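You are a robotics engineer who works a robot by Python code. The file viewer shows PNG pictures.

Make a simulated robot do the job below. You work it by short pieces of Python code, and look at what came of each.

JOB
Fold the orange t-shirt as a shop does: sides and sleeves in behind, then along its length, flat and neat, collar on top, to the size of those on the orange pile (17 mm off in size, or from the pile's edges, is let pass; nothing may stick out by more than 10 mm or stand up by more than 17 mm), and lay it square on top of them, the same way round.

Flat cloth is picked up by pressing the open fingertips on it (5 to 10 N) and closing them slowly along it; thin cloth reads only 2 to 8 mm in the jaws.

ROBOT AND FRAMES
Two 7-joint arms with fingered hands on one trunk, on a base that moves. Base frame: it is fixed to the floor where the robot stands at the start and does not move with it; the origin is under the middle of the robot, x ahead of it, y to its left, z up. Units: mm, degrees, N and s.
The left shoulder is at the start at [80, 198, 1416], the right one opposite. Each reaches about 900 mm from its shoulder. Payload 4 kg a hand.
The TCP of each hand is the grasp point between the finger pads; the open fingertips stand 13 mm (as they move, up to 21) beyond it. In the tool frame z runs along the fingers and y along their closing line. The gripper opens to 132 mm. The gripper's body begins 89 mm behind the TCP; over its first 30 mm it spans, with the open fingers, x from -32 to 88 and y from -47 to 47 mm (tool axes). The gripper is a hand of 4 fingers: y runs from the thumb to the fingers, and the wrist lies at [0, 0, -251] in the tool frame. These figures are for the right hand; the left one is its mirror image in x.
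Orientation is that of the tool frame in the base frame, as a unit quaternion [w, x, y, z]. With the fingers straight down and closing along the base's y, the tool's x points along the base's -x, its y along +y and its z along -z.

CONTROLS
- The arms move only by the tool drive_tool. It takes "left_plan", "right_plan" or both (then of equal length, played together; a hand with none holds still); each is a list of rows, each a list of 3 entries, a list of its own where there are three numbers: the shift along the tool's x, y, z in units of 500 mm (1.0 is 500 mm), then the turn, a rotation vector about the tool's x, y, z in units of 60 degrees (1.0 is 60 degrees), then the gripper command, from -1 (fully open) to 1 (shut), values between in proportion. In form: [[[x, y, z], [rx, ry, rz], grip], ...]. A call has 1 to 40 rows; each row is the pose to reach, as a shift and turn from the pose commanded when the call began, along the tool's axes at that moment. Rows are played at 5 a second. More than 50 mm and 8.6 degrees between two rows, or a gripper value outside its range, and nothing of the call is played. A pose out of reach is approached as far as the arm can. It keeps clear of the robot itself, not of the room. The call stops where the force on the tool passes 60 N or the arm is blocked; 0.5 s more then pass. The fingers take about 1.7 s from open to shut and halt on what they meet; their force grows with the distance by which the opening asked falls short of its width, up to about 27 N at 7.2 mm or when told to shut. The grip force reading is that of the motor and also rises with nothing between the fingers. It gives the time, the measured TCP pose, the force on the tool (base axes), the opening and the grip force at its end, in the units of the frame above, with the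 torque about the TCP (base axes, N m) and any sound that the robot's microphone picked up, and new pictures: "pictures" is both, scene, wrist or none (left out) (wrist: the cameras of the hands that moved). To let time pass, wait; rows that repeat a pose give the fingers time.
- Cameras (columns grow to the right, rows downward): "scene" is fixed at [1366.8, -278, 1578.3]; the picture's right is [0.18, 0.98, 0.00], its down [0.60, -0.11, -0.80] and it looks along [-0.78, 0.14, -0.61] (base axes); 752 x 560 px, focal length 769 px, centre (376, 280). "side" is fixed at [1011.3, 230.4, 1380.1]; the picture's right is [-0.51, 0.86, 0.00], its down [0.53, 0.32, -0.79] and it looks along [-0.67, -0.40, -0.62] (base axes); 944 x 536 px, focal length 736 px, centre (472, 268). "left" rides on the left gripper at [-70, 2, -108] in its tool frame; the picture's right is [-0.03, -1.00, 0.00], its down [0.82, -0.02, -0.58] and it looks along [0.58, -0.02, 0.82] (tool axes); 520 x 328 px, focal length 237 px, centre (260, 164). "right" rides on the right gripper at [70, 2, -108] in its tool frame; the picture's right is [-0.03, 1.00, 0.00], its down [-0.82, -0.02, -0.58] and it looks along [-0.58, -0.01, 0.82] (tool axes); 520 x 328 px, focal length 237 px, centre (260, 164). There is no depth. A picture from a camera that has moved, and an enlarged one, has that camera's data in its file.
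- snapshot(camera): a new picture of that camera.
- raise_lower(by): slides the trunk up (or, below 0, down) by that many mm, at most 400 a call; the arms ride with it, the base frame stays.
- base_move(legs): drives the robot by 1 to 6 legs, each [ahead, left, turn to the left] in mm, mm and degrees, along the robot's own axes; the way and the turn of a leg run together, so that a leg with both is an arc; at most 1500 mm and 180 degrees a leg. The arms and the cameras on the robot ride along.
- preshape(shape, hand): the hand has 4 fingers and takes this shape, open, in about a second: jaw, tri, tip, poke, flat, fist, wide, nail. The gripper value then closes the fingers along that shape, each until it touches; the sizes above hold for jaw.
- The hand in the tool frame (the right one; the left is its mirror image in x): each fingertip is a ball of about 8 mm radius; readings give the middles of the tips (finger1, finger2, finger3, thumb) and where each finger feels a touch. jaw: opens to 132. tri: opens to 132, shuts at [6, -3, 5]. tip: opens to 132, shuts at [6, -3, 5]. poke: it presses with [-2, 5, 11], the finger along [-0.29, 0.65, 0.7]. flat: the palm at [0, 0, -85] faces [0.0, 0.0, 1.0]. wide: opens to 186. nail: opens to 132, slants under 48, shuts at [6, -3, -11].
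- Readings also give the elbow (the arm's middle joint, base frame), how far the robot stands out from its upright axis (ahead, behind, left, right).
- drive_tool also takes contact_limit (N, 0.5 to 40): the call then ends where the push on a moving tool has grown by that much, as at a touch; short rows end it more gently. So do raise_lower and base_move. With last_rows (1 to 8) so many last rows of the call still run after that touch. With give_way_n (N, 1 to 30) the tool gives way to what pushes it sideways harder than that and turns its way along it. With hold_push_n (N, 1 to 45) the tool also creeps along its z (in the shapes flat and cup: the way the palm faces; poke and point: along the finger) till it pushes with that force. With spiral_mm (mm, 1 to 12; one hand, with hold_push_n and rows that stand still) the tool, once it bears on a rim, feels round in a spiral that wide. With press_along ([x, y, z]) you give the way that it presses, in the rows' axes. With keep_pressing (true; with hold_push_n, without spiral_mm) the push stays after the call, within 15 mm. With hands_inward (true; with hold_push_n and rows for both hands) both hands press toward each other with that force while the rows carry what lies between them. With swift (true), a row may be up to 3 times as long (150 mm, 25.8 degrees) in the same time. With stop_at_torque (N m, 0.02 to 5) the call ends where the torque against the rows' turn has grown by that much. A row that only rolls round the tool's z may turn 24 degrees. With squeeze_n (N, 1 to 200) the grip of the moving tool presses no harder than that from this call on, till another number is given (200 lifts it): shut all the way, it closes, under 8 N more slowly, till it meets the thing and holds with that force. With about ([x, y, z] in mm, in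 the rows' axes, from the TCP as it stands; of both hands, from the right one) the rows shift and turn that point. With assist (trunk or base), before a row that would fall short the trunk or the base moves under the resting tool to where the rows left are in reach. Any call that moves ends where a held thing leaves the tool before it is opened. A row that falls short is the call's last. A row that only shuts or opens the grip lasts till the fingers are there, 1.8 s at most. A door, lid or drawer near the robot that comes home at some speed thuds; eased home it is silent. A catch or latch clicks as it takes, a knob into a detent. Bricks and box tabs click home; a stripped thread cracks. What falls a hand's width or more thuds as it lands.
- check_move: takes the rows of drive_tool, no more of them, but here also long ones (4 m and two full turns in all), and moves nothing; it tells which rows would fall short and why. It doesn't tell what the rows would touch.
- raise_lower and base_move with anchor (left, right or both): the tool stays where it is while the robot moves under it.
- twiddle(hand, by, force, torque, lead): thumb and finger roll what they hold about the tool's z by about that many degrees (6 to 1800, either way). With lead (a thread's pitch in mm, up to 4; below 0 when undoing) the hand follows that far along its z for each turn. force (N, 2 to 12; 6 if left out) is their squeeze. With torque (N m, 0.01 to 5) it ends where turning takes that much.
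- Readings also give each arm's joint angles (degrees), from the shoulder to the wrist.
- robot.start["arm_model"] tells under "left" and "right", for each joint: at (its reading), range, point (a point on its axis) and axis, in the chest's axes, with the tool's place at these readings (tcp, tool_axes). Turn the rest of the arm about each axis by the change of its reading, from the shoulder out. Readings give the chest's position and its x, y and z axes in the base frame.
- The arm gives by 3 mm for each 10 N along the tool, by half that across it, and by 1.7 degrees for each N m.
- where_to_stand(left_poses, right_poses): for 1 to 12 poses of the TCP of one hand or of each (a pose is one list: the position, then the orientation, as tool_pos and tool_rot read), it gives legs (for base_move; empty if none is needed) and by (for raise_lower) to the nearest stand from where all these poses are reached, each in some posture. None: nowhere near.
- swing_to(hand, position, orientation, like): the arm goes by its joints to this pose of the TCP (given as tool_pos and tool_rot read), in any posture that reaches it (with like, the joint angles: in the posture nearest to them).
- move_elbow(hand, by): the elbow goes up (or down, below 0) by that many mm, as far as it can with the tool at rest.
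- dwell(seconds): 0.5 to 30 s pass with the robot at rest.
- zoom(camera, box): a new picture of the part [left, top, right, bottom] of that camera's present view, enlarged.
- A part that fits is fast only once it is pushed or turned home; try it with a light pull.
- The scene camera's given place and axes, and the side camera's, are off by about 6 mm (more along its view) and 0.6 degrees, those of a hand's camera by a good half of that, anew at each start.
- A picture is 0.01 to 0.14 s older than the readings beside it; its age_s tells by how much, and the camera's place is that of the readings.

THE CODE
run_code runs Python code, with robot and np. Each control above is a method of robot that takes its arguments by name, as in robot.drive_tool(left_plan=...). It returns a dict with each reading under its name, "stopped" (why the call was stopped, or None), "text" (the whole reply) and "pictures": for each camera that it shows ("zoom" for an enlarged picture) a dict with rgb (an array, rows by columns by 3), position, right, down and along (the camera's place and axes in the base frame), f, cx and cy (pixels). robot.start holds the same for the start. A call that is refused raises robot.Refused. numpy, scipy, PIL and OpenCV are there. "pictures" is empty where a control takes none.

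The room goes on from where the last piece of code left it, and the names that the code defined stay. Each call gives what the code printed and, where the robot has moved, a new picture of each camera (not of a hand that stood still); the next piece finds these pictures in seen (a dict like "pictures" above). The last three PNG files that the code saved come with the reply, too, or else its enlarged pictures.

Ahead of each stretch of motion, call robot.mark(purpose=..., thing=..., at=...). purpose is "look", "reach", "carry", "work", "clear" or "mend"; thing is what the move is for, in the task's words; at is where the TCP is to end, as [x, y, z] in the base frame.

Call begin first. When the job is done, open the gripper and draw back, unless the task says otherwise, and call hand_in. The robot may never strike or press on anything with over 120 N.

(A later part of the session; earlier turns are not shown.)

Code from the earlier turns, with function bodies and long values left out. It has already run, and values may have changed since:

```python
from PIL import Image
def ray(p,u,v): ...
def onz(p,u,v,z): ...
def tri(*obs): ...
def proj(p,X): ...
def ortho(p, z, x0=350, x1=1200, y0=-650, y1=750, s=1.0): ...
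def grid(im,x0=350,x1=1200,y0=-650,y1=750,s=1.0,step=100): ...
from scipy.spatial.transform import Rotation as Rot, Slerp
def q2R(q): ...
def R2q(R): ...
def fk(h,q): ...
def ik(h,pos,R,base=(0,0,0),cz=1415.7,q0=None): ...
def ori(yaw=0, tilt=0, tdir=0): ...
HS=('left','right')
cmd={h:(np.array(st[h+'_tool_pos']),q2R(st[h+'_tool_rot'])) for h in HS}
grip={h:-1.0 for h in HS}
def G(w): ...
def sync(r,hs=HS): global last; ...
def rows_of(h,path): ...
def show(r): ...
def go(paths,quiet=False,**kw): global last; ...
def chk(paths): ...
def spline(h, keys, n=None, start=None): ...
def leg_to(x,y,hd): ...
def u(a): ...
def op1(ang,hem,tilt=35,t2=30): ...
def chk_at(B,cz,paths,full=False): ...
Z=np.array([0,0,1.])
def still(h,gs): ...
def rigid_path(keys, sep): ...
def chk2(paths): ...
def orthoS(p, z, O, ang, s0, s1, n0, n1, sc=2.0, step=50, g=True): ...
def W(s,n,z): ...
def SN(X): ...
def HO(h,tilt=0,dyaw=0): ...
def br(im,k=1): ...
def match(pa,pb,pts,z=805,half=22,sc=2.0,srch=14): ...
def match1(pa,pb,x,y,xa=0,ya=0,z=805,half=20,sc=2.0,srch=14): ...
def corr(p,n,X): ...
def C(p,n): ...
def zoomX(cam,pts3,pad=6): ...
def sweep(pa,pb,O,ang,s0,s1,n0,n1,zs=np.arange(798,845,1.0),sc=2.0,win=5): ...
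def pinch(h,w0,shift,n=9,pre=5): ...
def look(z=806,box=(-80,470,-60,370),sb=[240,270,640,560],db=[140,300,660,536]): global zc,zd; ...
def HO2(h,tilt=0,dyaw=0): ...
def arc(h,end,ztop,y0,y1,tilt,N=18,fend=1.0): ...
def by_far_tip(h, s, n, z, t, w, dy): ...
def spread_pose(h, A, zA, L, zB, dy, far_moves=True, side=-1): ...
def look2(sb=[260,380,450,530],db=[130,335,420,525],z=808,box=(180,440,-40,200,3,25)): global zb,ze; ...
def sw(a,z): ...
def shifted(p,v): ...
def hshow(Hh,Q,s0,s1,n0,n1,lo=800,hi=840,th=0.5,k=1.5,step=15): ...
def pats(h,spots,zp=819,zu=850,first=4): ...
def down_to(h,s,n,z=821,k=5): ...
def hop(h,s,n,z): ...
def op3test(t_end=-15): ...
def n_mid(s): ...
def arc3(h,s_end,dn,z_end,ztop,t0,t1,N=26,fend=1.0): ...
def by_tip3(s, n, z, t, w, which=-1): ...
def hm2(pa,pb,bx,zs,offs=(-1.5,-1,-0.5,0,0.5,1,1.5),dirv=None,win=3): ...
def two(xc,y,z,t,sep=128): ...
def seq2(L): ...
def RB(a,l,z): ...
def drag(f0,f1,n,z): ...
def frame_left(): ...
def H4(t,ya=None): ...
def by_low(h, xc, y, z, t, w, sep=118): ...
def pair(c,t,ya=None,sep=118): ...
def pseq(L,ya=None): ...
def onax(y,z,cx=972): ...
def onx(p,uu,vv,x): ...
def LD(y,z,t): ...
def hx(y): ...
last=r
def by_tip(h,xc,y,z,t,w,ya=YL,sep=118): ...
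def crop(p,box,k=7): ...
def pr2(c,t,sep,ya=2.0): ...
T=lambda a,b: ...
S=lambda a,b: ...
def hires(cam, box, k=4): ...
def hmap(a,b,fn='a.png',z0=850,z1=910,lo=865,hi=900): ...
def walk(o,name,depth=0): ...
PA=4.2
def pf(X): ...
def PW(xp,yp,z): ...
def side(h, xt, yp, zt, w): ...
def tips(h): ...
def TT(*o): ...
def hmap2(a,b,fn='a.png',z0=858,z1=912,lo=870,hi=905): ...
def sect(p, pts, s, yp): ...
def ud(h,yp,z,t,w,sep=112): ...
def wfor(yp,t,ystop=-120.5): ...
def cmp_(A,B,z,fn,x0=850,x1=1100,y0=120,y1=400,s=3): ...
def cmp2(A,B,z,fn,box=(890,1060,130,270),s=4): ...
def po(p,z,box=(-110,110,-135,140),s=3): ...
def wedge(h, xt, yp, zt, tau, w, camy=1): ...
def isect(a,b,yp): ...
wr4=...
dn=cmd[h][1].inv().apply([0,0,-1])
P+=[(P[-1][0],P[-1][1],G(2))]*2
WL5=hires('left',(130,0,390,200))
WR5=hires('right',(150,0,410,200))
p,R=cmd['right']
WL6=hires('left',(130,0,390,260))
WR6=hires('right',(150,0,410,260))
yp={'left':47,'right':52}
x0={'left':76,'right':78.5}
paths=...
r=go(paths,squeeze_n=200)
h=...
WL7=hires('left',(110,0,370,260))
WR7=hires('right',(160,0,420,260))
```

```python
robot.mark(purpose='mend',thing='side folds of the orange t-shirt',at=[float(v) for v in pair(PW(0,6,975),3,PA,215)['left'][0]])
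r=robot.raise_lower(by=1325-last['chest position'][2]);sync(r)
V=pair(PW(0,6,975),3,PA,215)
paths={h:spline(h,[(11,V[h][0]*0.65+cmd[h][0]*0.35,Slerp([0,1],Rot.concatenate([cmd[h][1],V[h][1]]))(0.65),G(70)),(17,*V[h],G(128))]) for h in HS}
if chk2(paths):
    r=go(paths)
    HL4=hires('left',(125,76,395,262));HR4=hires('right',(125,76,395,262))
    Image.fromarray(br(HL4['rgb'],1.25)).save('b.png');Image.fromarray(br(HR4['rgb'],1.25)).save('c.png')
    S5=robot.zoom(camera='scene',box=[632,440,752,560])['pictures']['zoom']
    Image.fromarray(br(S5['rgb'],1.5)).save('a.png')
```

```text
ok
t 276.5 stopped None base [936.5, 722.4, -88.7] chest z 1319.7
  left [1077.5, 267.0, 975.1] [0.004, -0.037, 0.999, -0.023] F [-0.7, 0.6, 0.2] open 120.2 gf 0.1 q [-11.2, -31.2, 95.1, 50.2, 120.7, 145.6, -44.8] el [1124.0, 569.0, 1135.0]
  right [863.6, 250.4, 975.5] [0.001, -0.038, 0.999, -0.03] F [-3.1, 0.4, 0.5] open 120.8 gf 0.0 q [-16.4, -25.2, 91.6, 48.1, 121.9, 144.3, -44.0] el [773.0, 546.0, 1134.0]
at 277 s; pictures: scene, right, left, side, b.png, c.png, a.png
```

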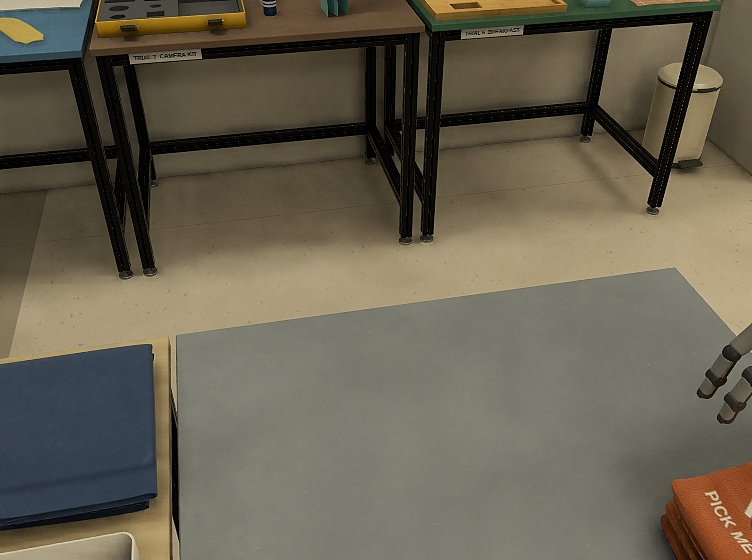

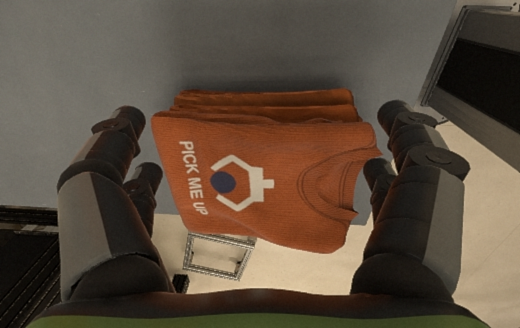

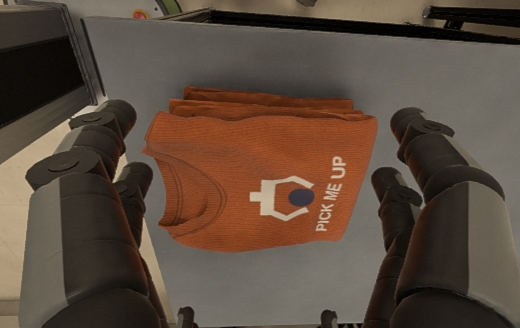

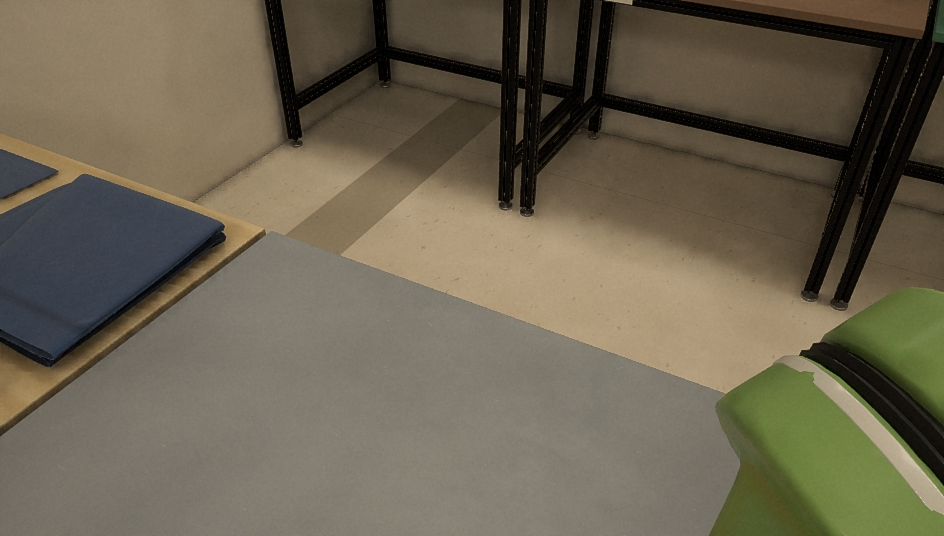

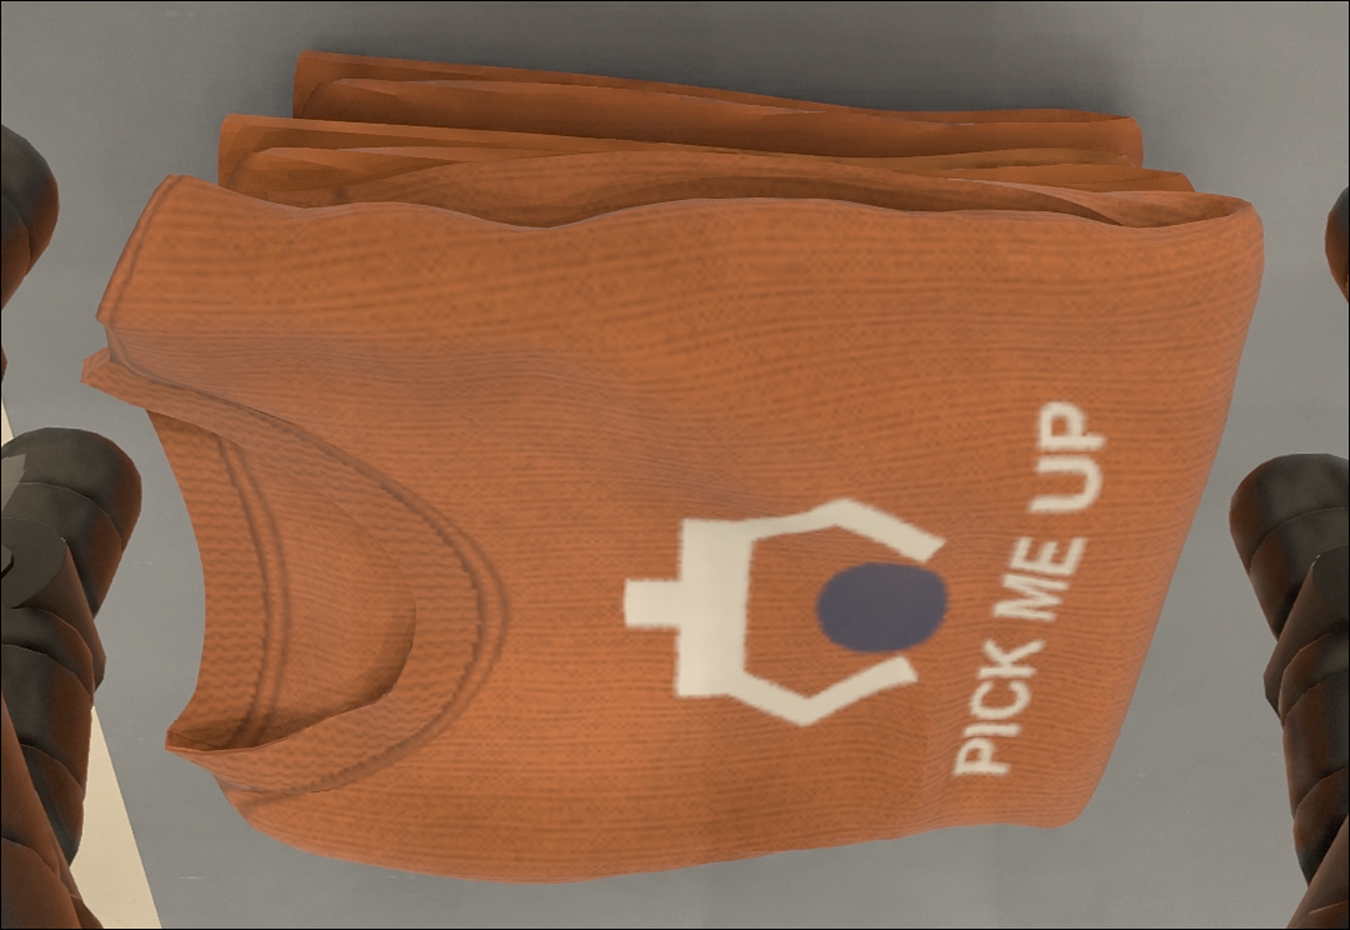

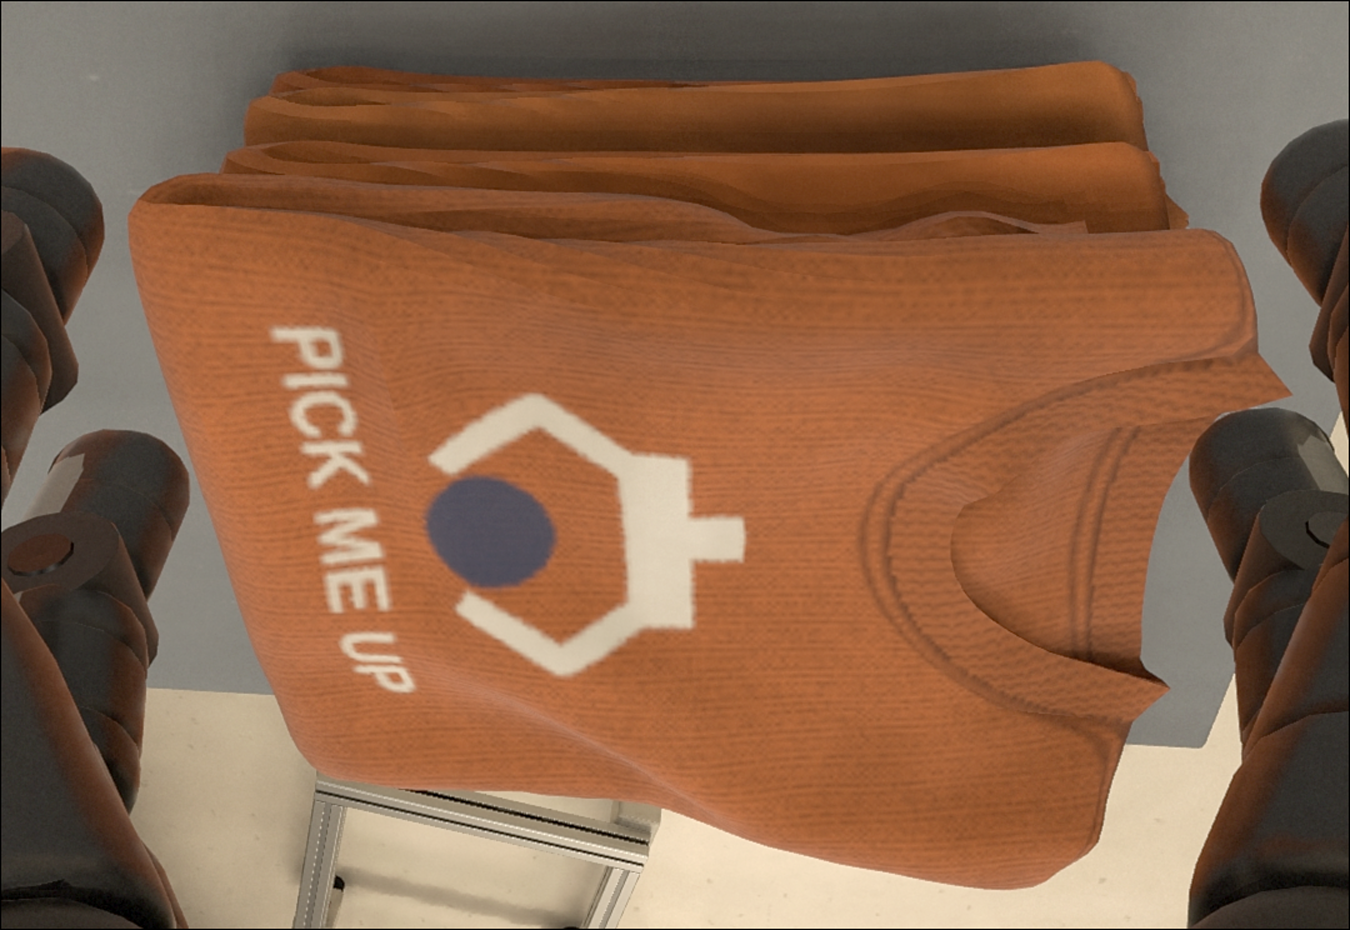

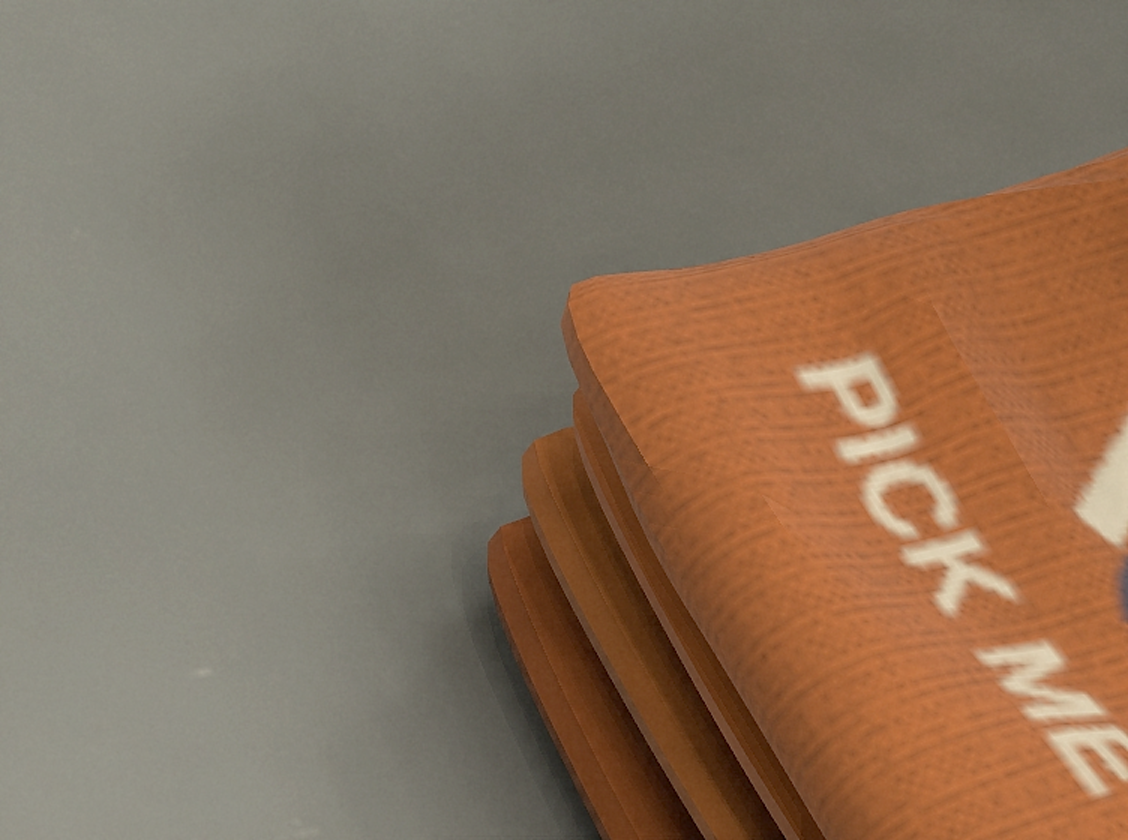

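```python
lC=C(HL4,'left');rC=C(HR4,'right');sC=C(S5,'scene');k=1.25;wl7=C(WL7,'left');wr7=C(WR7,'right')
F=dict(tip_near=((166,745),(1293,395)),tip_far=((82,381),(1170,688)),neck_far=((106,347),(1132,722)),sh_far_mid=((97,318),(1100,840)),
 logo_top1=((624,580),(743,561)),logo_b1=((682,519),(692,628)),logo_b2=((676,695),(689,460)),
 logo_e1=((845,499),(565,677)),logo_e2=((806,726),(534,394)),logo_f1=((946,543),(456,609)),logo_f2=((918,678),(430,458)),
 P=((1007,773),(272,329)),UP=((1040,405),(415,692)),neck_seam=((510,620),(861,540)),nose_far=((1240,208),(322,772)))
for n,(a,b) in F.items(): print(n,*TT((lC,*a,k),(rC,*b,k)))
print('far sh',TT((lC,172,177,k),(wl7,785,276,1)),'near sh',TT((rC,1218,233,k),(wr7,316,192,1)))
print('nose near',TT((rC,140,203,k),(sC,574,284,1.5)))
print('nose outline L',[pf(onz(lC,a/k,b/k,878)) for a,b in ((1260,222),(1264,265),(1228,420),(1178,570),(1130,700),(1088,805))])
print('nose outline R',[pf(onz(rC,a/k,b/k,878)) for a,b in ((128,225),(145,320),(192,480),(250,640),(302,750))])
outl={'near<-lC':(lC,[(260,832),(330,858),(430,875),(550,883),(700,868),(800,850),(900,836),(970,825),(1055,828)],k),
 'far<-rC':(rC,[(330,775),(420,789),(550,793),(660,806),(760,843),(900,873),(1010,889),(1060,875),(1098,848)],k),
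 'far<-wr7':(wr7,[(972,150),(968,210),(945,280),(915,350),(880,440),(775,645)],1),'near<-wl7':(wl7,[(95,45),(84,110),(88,220),(100,330),(130,440),(220,660)],1),
 'faredge<-lC':(lC,[(172,177),(290,207),(400,203),(530,228),(620,207),(750,197),(900,211),(1050,214)],k),'faredge<-wl7':(wl7,[(785,280),(745,385),(728,480),(715,560),(693,635),(715,720),(700,830),(690,900)],1),
 'nearedge<-rC':(rC,[(1200,229),(1000,236),(850,243),(700,242),(500,235),(300,216)],k),'nearedge<-wr7':(wr7,[(311,210),(322,320),(345,470),(368,600),(378,720),(372,860)],1)}
for yp in (-40,-20,0,20,40,60,80): print(yp,'sil@890',np.round([sect(*outl[n],yp)[:,0]@[25/45,20/45] for n in ('near<-lC','far<-rC','nearedge<-rC','faredge<-lC')],1),'near',isect('near<-lC','nearedge<-rC',yp),'far',isect('far<-rC','faredge<-lC',yp),'low views',isect('near<-wl7','nearedge<-rC',yp),isect('far<-wr7','faredge<-lC',yp))
```

```text
tip_near [-48.5, 119.7, 885.3] [0.2, 0.2]
tip_far [46.8, 119.2, 874.5] [0.2, 0.2]
neck_far [56.4, 111.1, 877.5] [0.1, 0.1]
sh_far_mid [74.9, 101.1, 899.6] [0.5, 0.5]
logo_top1 [0.5, 11.3, 883.1] [0.4, 0.4]
logo_b1 [19.7, -0.6, 885.7] [0.6, 0.6]
logo_b2 [-31.2, -0.6, 887.6] [0.7, 0.7]
logo_e1 [30.4, -31.9, 892.8] [1.5, 1.5]
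logo_e2 [-45.4, -32.9, 884.9] [0.7, 0.7]
logo_f1 [14.3, -56.9, 887.4] [1.0, 1.0]
logo_f2 [-28.7, -57.5, 885.5] [1.1, 1.1]
P [-61.4, -84.7, 887.0] [1.1, 1.1]
UP [47.1, -72.1, 883.9] [0.5, 0.5]
neck_seam [-8.8, 36.9, 885.7] [0.8, 0.8]
nose_far [87.0, -105.2, 877.9] [0.6, 0.6]
far sh ([97.1, 86.8, 887.7], [1.5, 1.5]) near sh ([-80.2, 99.7, 879.8], [0.4, 0.4])
nose near ([-86.9, -105.6, 882.6], [0.1, 0.1])
nose outline L [[84.4, -109.2], [75.4, -112.8], [39.3, -116.6], [-2.5, -117.3], [-45.8, -116.9], [-86.7, -115.6]]
nose outline R [[-80.0, -112.1], [-58.2, -114.9], [-15.7, -116.0], [35.9, -114.4], [78.3, -109.7]]
-40 sil@890 [-86.3  77.7 -84.7  91.4] near [-85.1, 890.8] far [88.0, 882.1] low views [nan, nan] [nan, nan]
-20 sil@890 [-91.1  79.7 -83.7  92.9] near [-85.6, 893.9] far [89.8, 882.4] low views [nan, nan] [nan, nan]
0 sil@890 [-95.1  85.9 -83.1  92.8] near [-86.2, 896.3] far [91.2, 886.2] low views [-85.1, 894.1] [94.2, 893.2]
20 sil@890 [-97.6  95.9 -83.   89.6] near [-86.7, 897.6] far [91.2, 893.5] low views [-85.6, 895.4] [92.7, 897.0]
40 sil@890 [-97.4 101.6 -83.6  90.3] near [-87.1, 897.1] far [93.2, 896.1] low views [-86.1, 895.2] [94.8, 899.5]
60 sil@890 [-94.  106.7 -84.7  91.7] near [-87.0, 894.7] far [95.2, 898.2] low views [-86.3, 893.3] [96.3, 900.8]
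80 sil@890 [-87.4 109.1 -85.6   nan] near [-86.1, 890.8] far [nan, nan] low views [-85.4, 889.6] [nan, nan]
at 277 s; pictures: none, as the robot has not moved
```

```python
def pat(h,xo,yp,zt,w,ya=None):
    # outer fingertips at x=xo (signed, pile frame)
    sg=1 if h=='left' else -1
    return (PW(xo-sg*18,yp,zt+5),H4(0,PA if ya is None else ya),G(w))
XO={'left':80,'right':-76}
paths={h:spline(h,[(6,*pat(h,XO[h]+5,52,922,52)),(8,*pat(h,XO[h]+5,52,905,46)),(12,*pat(h,XO[h]-1,52,886,46))]) for h in HS}
robot.mark(purpose='work',thing='side folds of the orange t-shirt',at=[float(v) for v in paths['left'][-1][0]])
if chk2(paths):
    r=go(paths,quiet=True);print(r['stopped'],[r[h+'_force'] for h in HS])
    r=go({h:still(h,[G(46)]*18) for h in HS},hold_push_n=20)
    for h in HS: print(h,tips(h))
```

```text
ok
None [[0.9, 1.3, 1.5], [-2.4, -0.2, 0.3]]
t 284.1 stopped None base [936.5, 722.4, -88.7] chest z 1319.9
  left [1027.6, 309.4, 883.3] [-0.001, -0.038, 0.999, -0.006] F [3.2, 1.9, 20.2] open 23.0 gf 0.7 q [-19.4, -32.6, 76.5, 62.4, 130.3, 134.0, -27.3] el [1122.0, 598.0, 1083.0]
  right [908.0, 299.6, 883.3] [0.003, -0.037, 0.999, -0.009] F [-6.4, 0.2, 22.1] open 27.2 gf 0.6 q [-24.5, -27.3, 74.4, 59.2, 130.7, 133.2, -27.4] el [774.0, 574.0, 1083.0]
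left [[77.8, 69.3, 878.0], [42.6, 68.6, 879.0], [42.9, 36.1, 879.3], [78.6, 31.7, 878.6]]
right [[-77.5, 68.4, 879.0], [-42.1, 69.0, 878.9], [-41.5, 33.2, 879.9], [-77.7, 29.6, 878.4]]
at 284 s; pictures: scene, right, left, side
```

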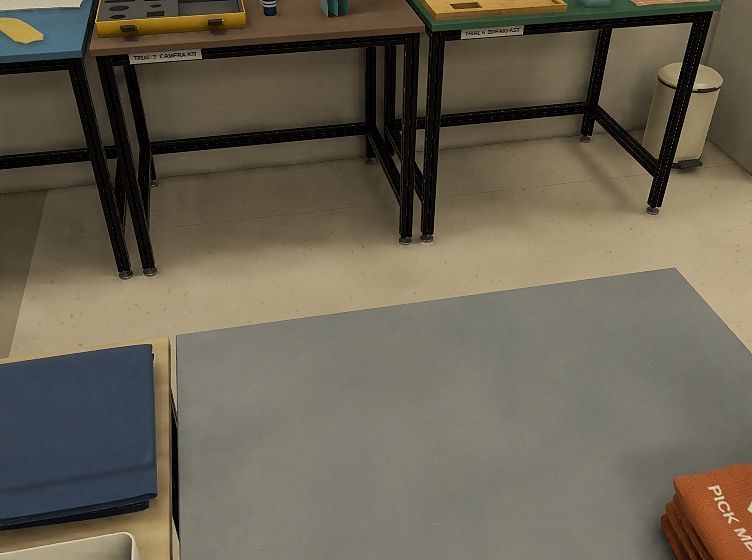

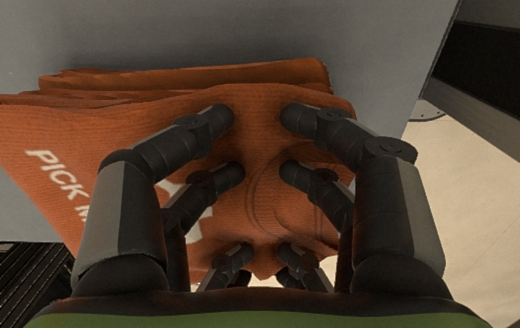

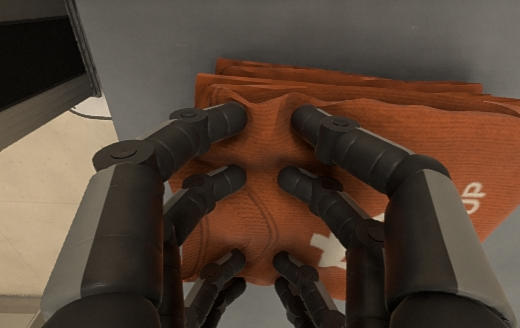

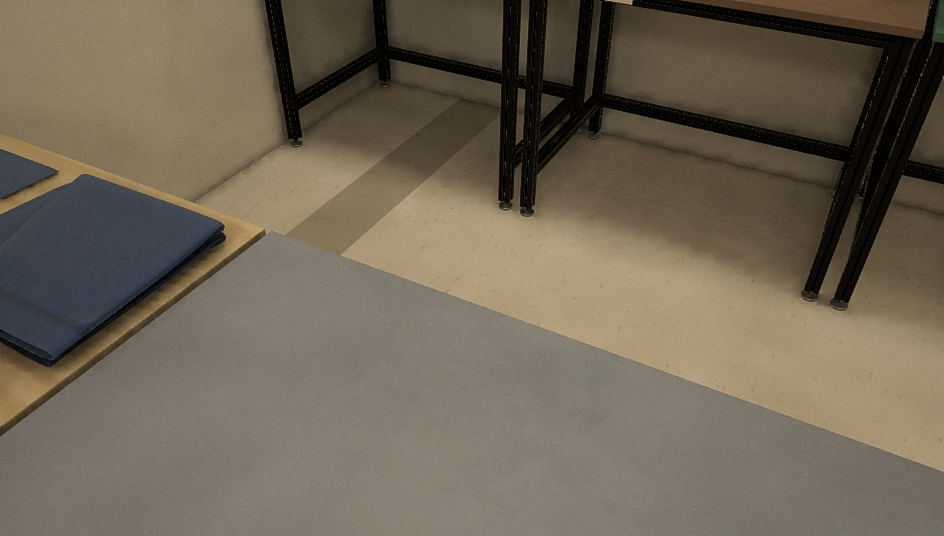

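```python
paths={h:[(cmd[h][0]+Z*d,cmd[h][1],G(w)) for d,w in ((1.5,46),(3,47),(4.5,48),(6,49),(7,50),(7.5,51),(8,52),(8,52))] for h in HS}
robot.mark(purpose='mend',thing='side folds of the orange t-shirt',at=[float(v) for v in paths['left'][-1][0]])
r=go(paths)
for h in HS: print(h,tips(h))
```

```text
t 286.8 stopped None base [936.5, 722.3, -88.7] chest z 1319.8
  left [1027.9, 309.5, 882.7] [0.002, -0.038, 0.999, 0.0] F [-0.7, 0.0, 2.7] open 21.8 gf 2.5 q [-19.6, -32.8, 77.2, 61.9, 129.5, 135.0, -27.9] el [1122.0, 598.0, 1084.0]
  right [907.8, 299.5, 882.6] [0.001, -0.038, 0.999, -0.004] F [-2.8, 0.7, 3.7] open 22.9 gf 3.0 q [-24.6, -27.5, 74.9, 58.9, 130.2, 134.0, -27.9] el [774.0, 575.0, 1084.0]
left [[78.7, 63.4, 880.0], [42.3, 66.3, 879.9], [42.6, 43.9, 880.8], [79.1, 38.7, 879.6]]
right [[-78.1, 63.3, 880.4], [-41.9, 63.9, 879.8], [-42.6, 39.7, 880.0], [-77.5, 36.0, 879.6]]
at 287 s; pictures: scene, right, side
```

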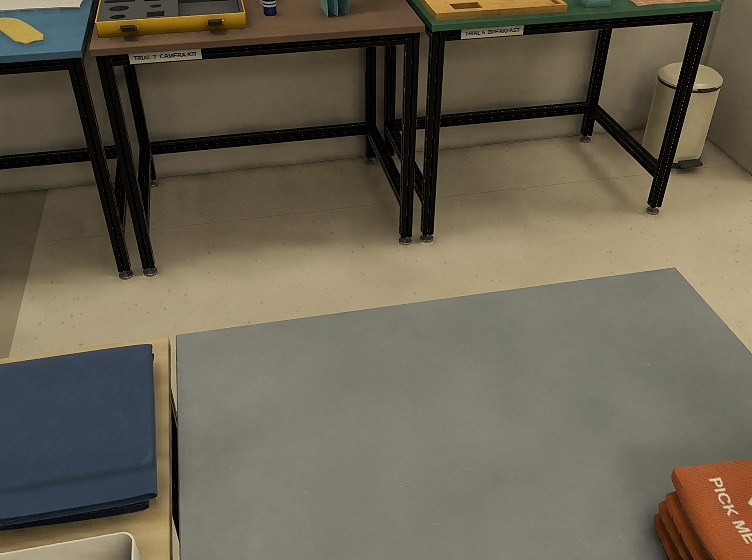

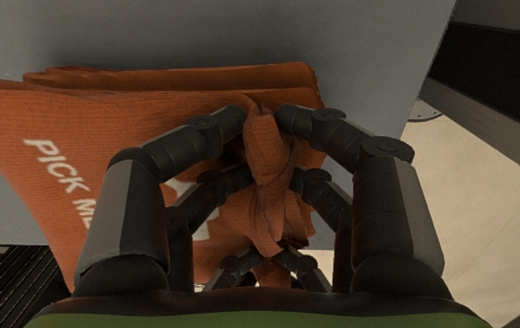

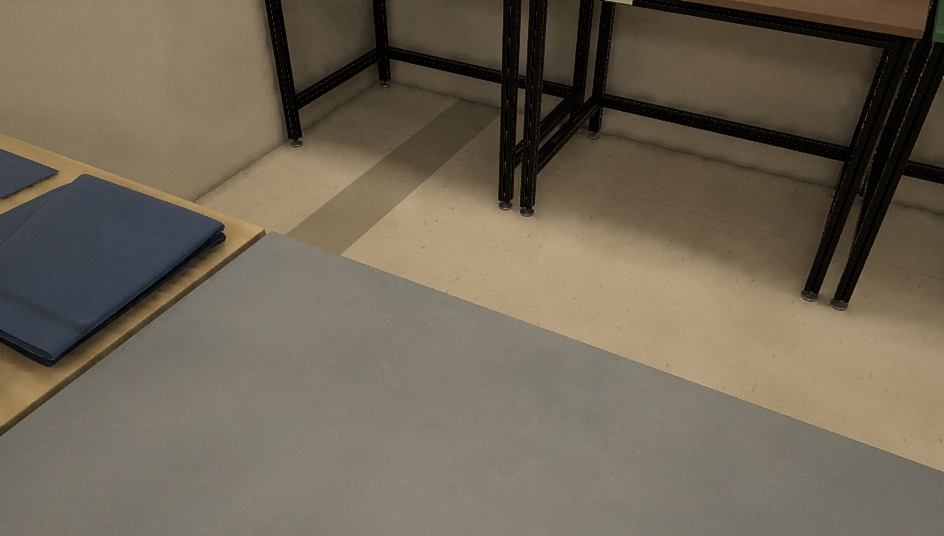

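```python
print(last['text'])
X1L=hires('left',(150,40,390,300));X1R=hires('right',(140,40,380,300))
Image.fromarray(br(X1L['rgb'],1.0)).save('a.png');Image.fromarray(br(X1R['rgb'],1.0)).save('b.png')
S6=robot.zoom(camera='scene',box=[632,440,752,560])['pictures']['zoom']
Image.fromarray(br(S6['rgb'],1.5)).save('c.png')
```

```text
time: 286.8
left_tool_pos: [1027.9, 309.5, 882.7]
left_tool_rot: [0.002, -0.038, 0.999, 0.0]
left_force: [-0.7, 0.0, 2.7]
left_moment: [-0.06, -0.36, 0.09]
left_opening: 21.8
left_gripper_force: 2.5
left_shape: jaw
left_fingertips: [[-17.8, 11.2, 2.8], [18.6, 14.2, 2.7], [18.3, -8.2, 1.8], [-18.2, -13.5, 3.2]]
left_joint angles: [-19.6, -32.8, 77.2, 61.9, 129.5, 135.0, -27.9]
left_elbow: [1122.0, 598.0, 1084.0]
right_tool_pos: [907.8, 299.5, 882.6]
right_tool_rot: [0.001, -0.038, 0.999, -0.004]
right_force: [-2.8, 0.7, 3.7]
right_moment: [-0.16, -0.53, -0.11]
right_opening: 22.9
right_gripper_force: 3.0
right_shape: jaw
right_fingertips: [[18.4, 12.4, 2.1], [-17.8, 12.9, 2.7], [-17.0, -11.3, 2.7], [17.9, -14.9, 3.1]]
right_joint angles: [-24.6, -27.5, 74.9, 58.9, 130.2, 134.0, -27.9]
right_elbow: [774.0, 575.0, 1084.0]
left joints allow a turn about the tool's z of: [150.0, -220.0]
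right joints allow a turn about the tool's z of: [220.0, -150.0]
trunk travel left (down, up): [-729.0, 111.0]
robot x, y, heading: [936.5, 722.3, -88.7]
stands out: [480.0, 280.0, 300.0, 300.0]
chest position: [938.5, 721.8, 1319.8]
chest axes: [[0.0255, -0.9997, -0.0007], [0.9997, 0.0255, -0.0001], [0.0001, -0.0006, 1.0]]
stops so far: 1
at 288 s; pictures: a.png, b.png, c.png
```

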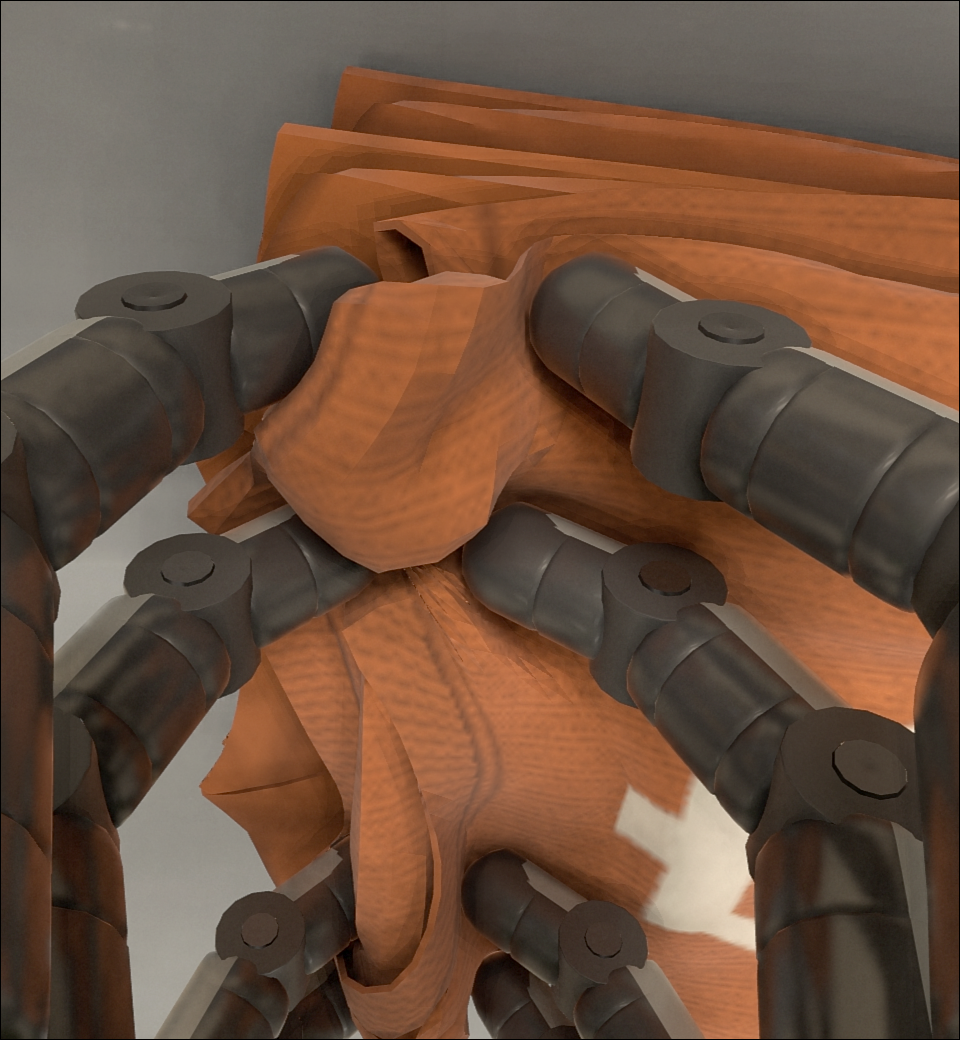

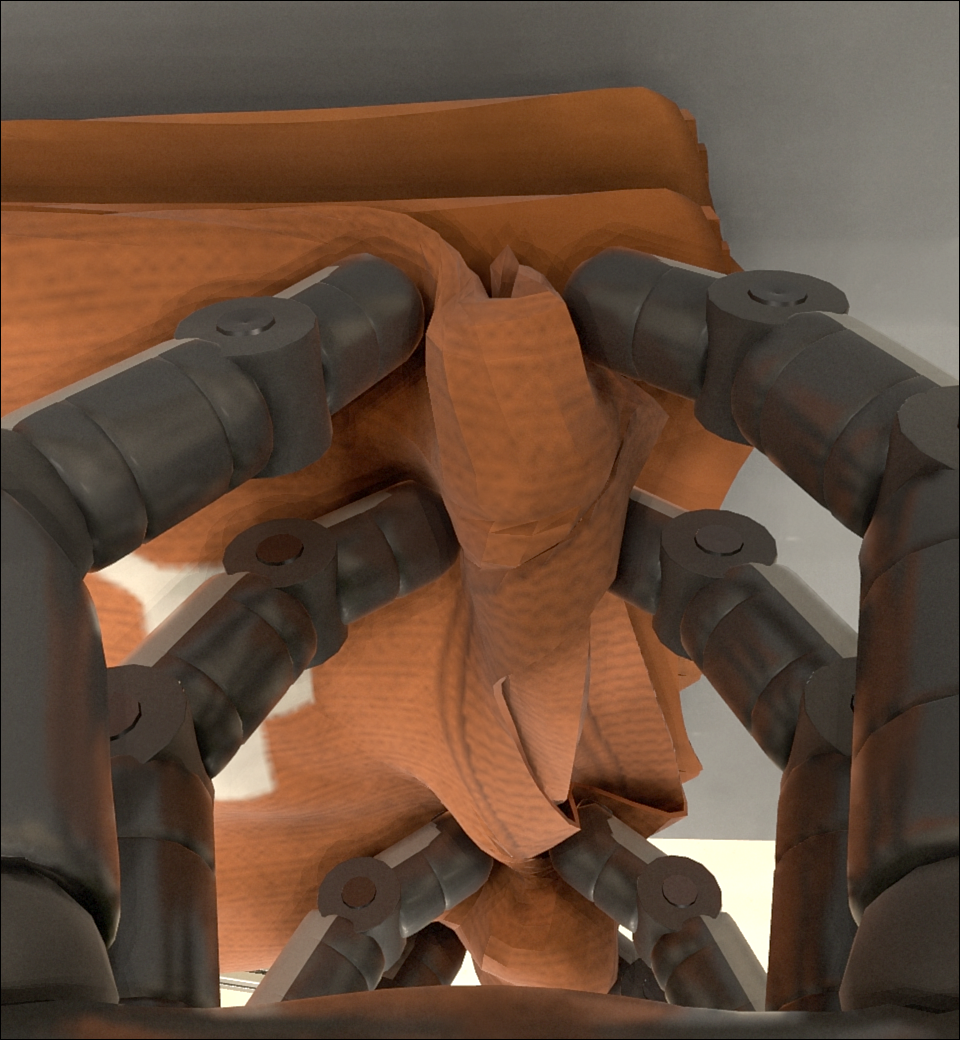

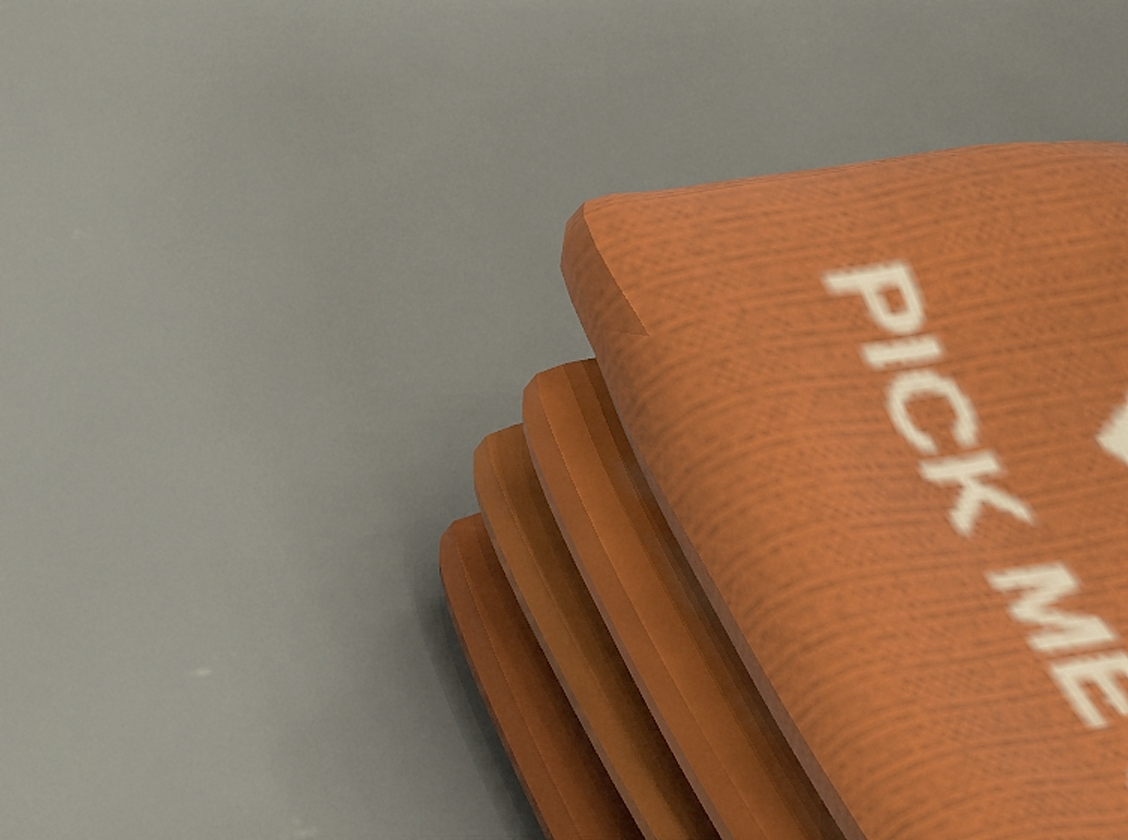

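```python
base_={h:cmd[h][0].copy() for h in HS};print([np.round(base_[h]-last[h+'_tool_pos'],1) for h in HS])
d=u(PA+90)
paths={h:[(base_[h]+Z*dz+d*dy,cmd[h][1],G(w)) for dz,dy,w in ((4,0,52),(8,0,52),(11,4,60),(12,12,74),(12,21,88),(12,30,102),(12,38,114),(12,42,120),(12,42,120))] for h in HS}
robot.mark(purpose='mend',thing='collar end of the orange t-shirt',at=[float(v) for v in PW(60,94,895)])
r=go(paths)
sync(r)
for h in HS: print(h,tips(h))
```

```text
[array([0., 0., 0.]), array([0., 0., 0.])]
t 290.1 stopped None base [936.5, 722.4, -88.7] chest z 1319.7
  left [1025.3, 351.0, 893.3] [0.002, -0.038, 0.999, 0.0] F [-0.6, 0.7, 0.0] open 98.1 gf 0.0 q [-22.5, -43.4, 80.8, 70.4, 127.3, 137.9, -27.2] el [1132.0, 634.0, 1086.0]
  right [904.5, 341.9, 892.7] [0.0, -0.038, 0.999, -0.003] F [-2.3, -0.7, 0.7] open 98.6 gf 0.1 q [-27.3, -38.3, 79.3, 66.9, 127.8, 137.4, -27.6] el [759.0, 609.0, 1085.0]
left [[79.1, 153.7, 887.4], [42.6, 154.1, 887.5], [43.7, 33.5, 886.3], [80.1, 33.5, 887.3]]
right [[-77.6, 153.3, 886.2], [-41.7, 153.6, 887.3], [-41.6, 34.0, 887.0], [-77.7, 32.8, 887.6]]
at 290 s; pictures: scene, right, left, side
```

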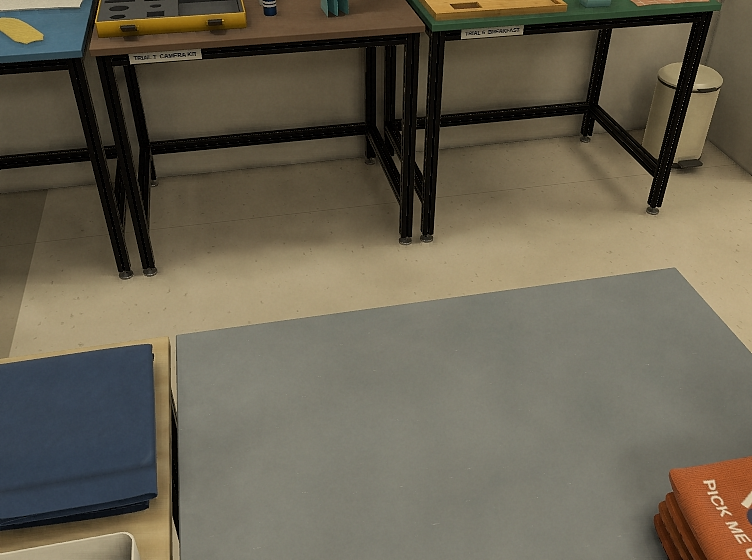

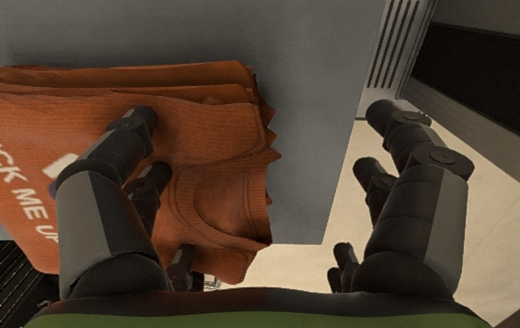

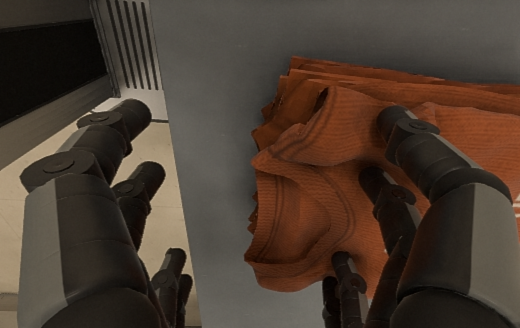

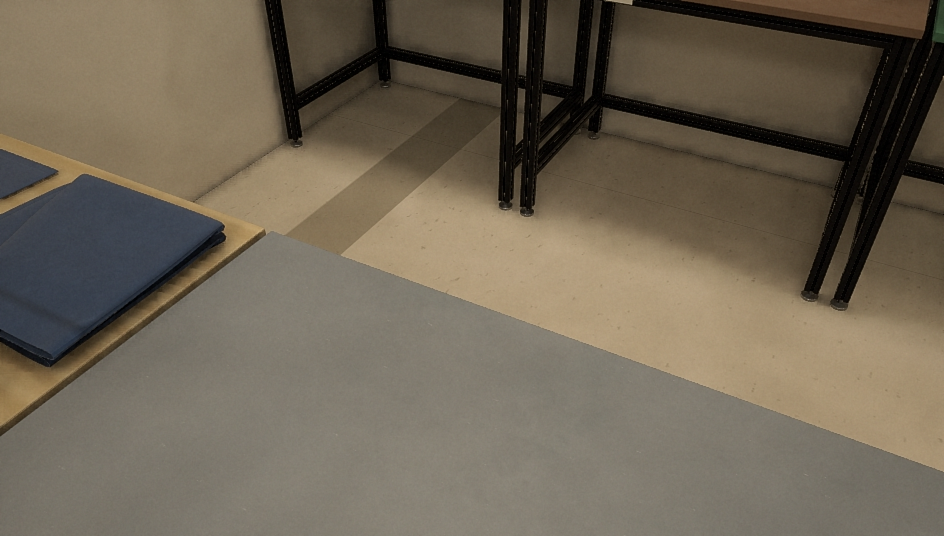

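```python
X2L=hires('left',(225,45,485,305));X2R=hires('right',(40,45,300,305))
Image.fromarray(br(X2L['rgb'],1.0)).save('a.png');Image.fromarray(br(X2R['rgb'],1.0)).save('b.png')
S7=robot.zoom(camera='scene',box=[632,440,752,560])['pictures']['zoom']
Image.fromarray(br(S7['rgb'],1.5)).save('c.png')
r=robot.dwell(seconds=0.5);print(r['left_opening'],r['right_opening'],r['left_fingertips']) if False else None
```

```text
at 291 s; pictures: scene, right, left, side, a.png, b.png, c.png
```

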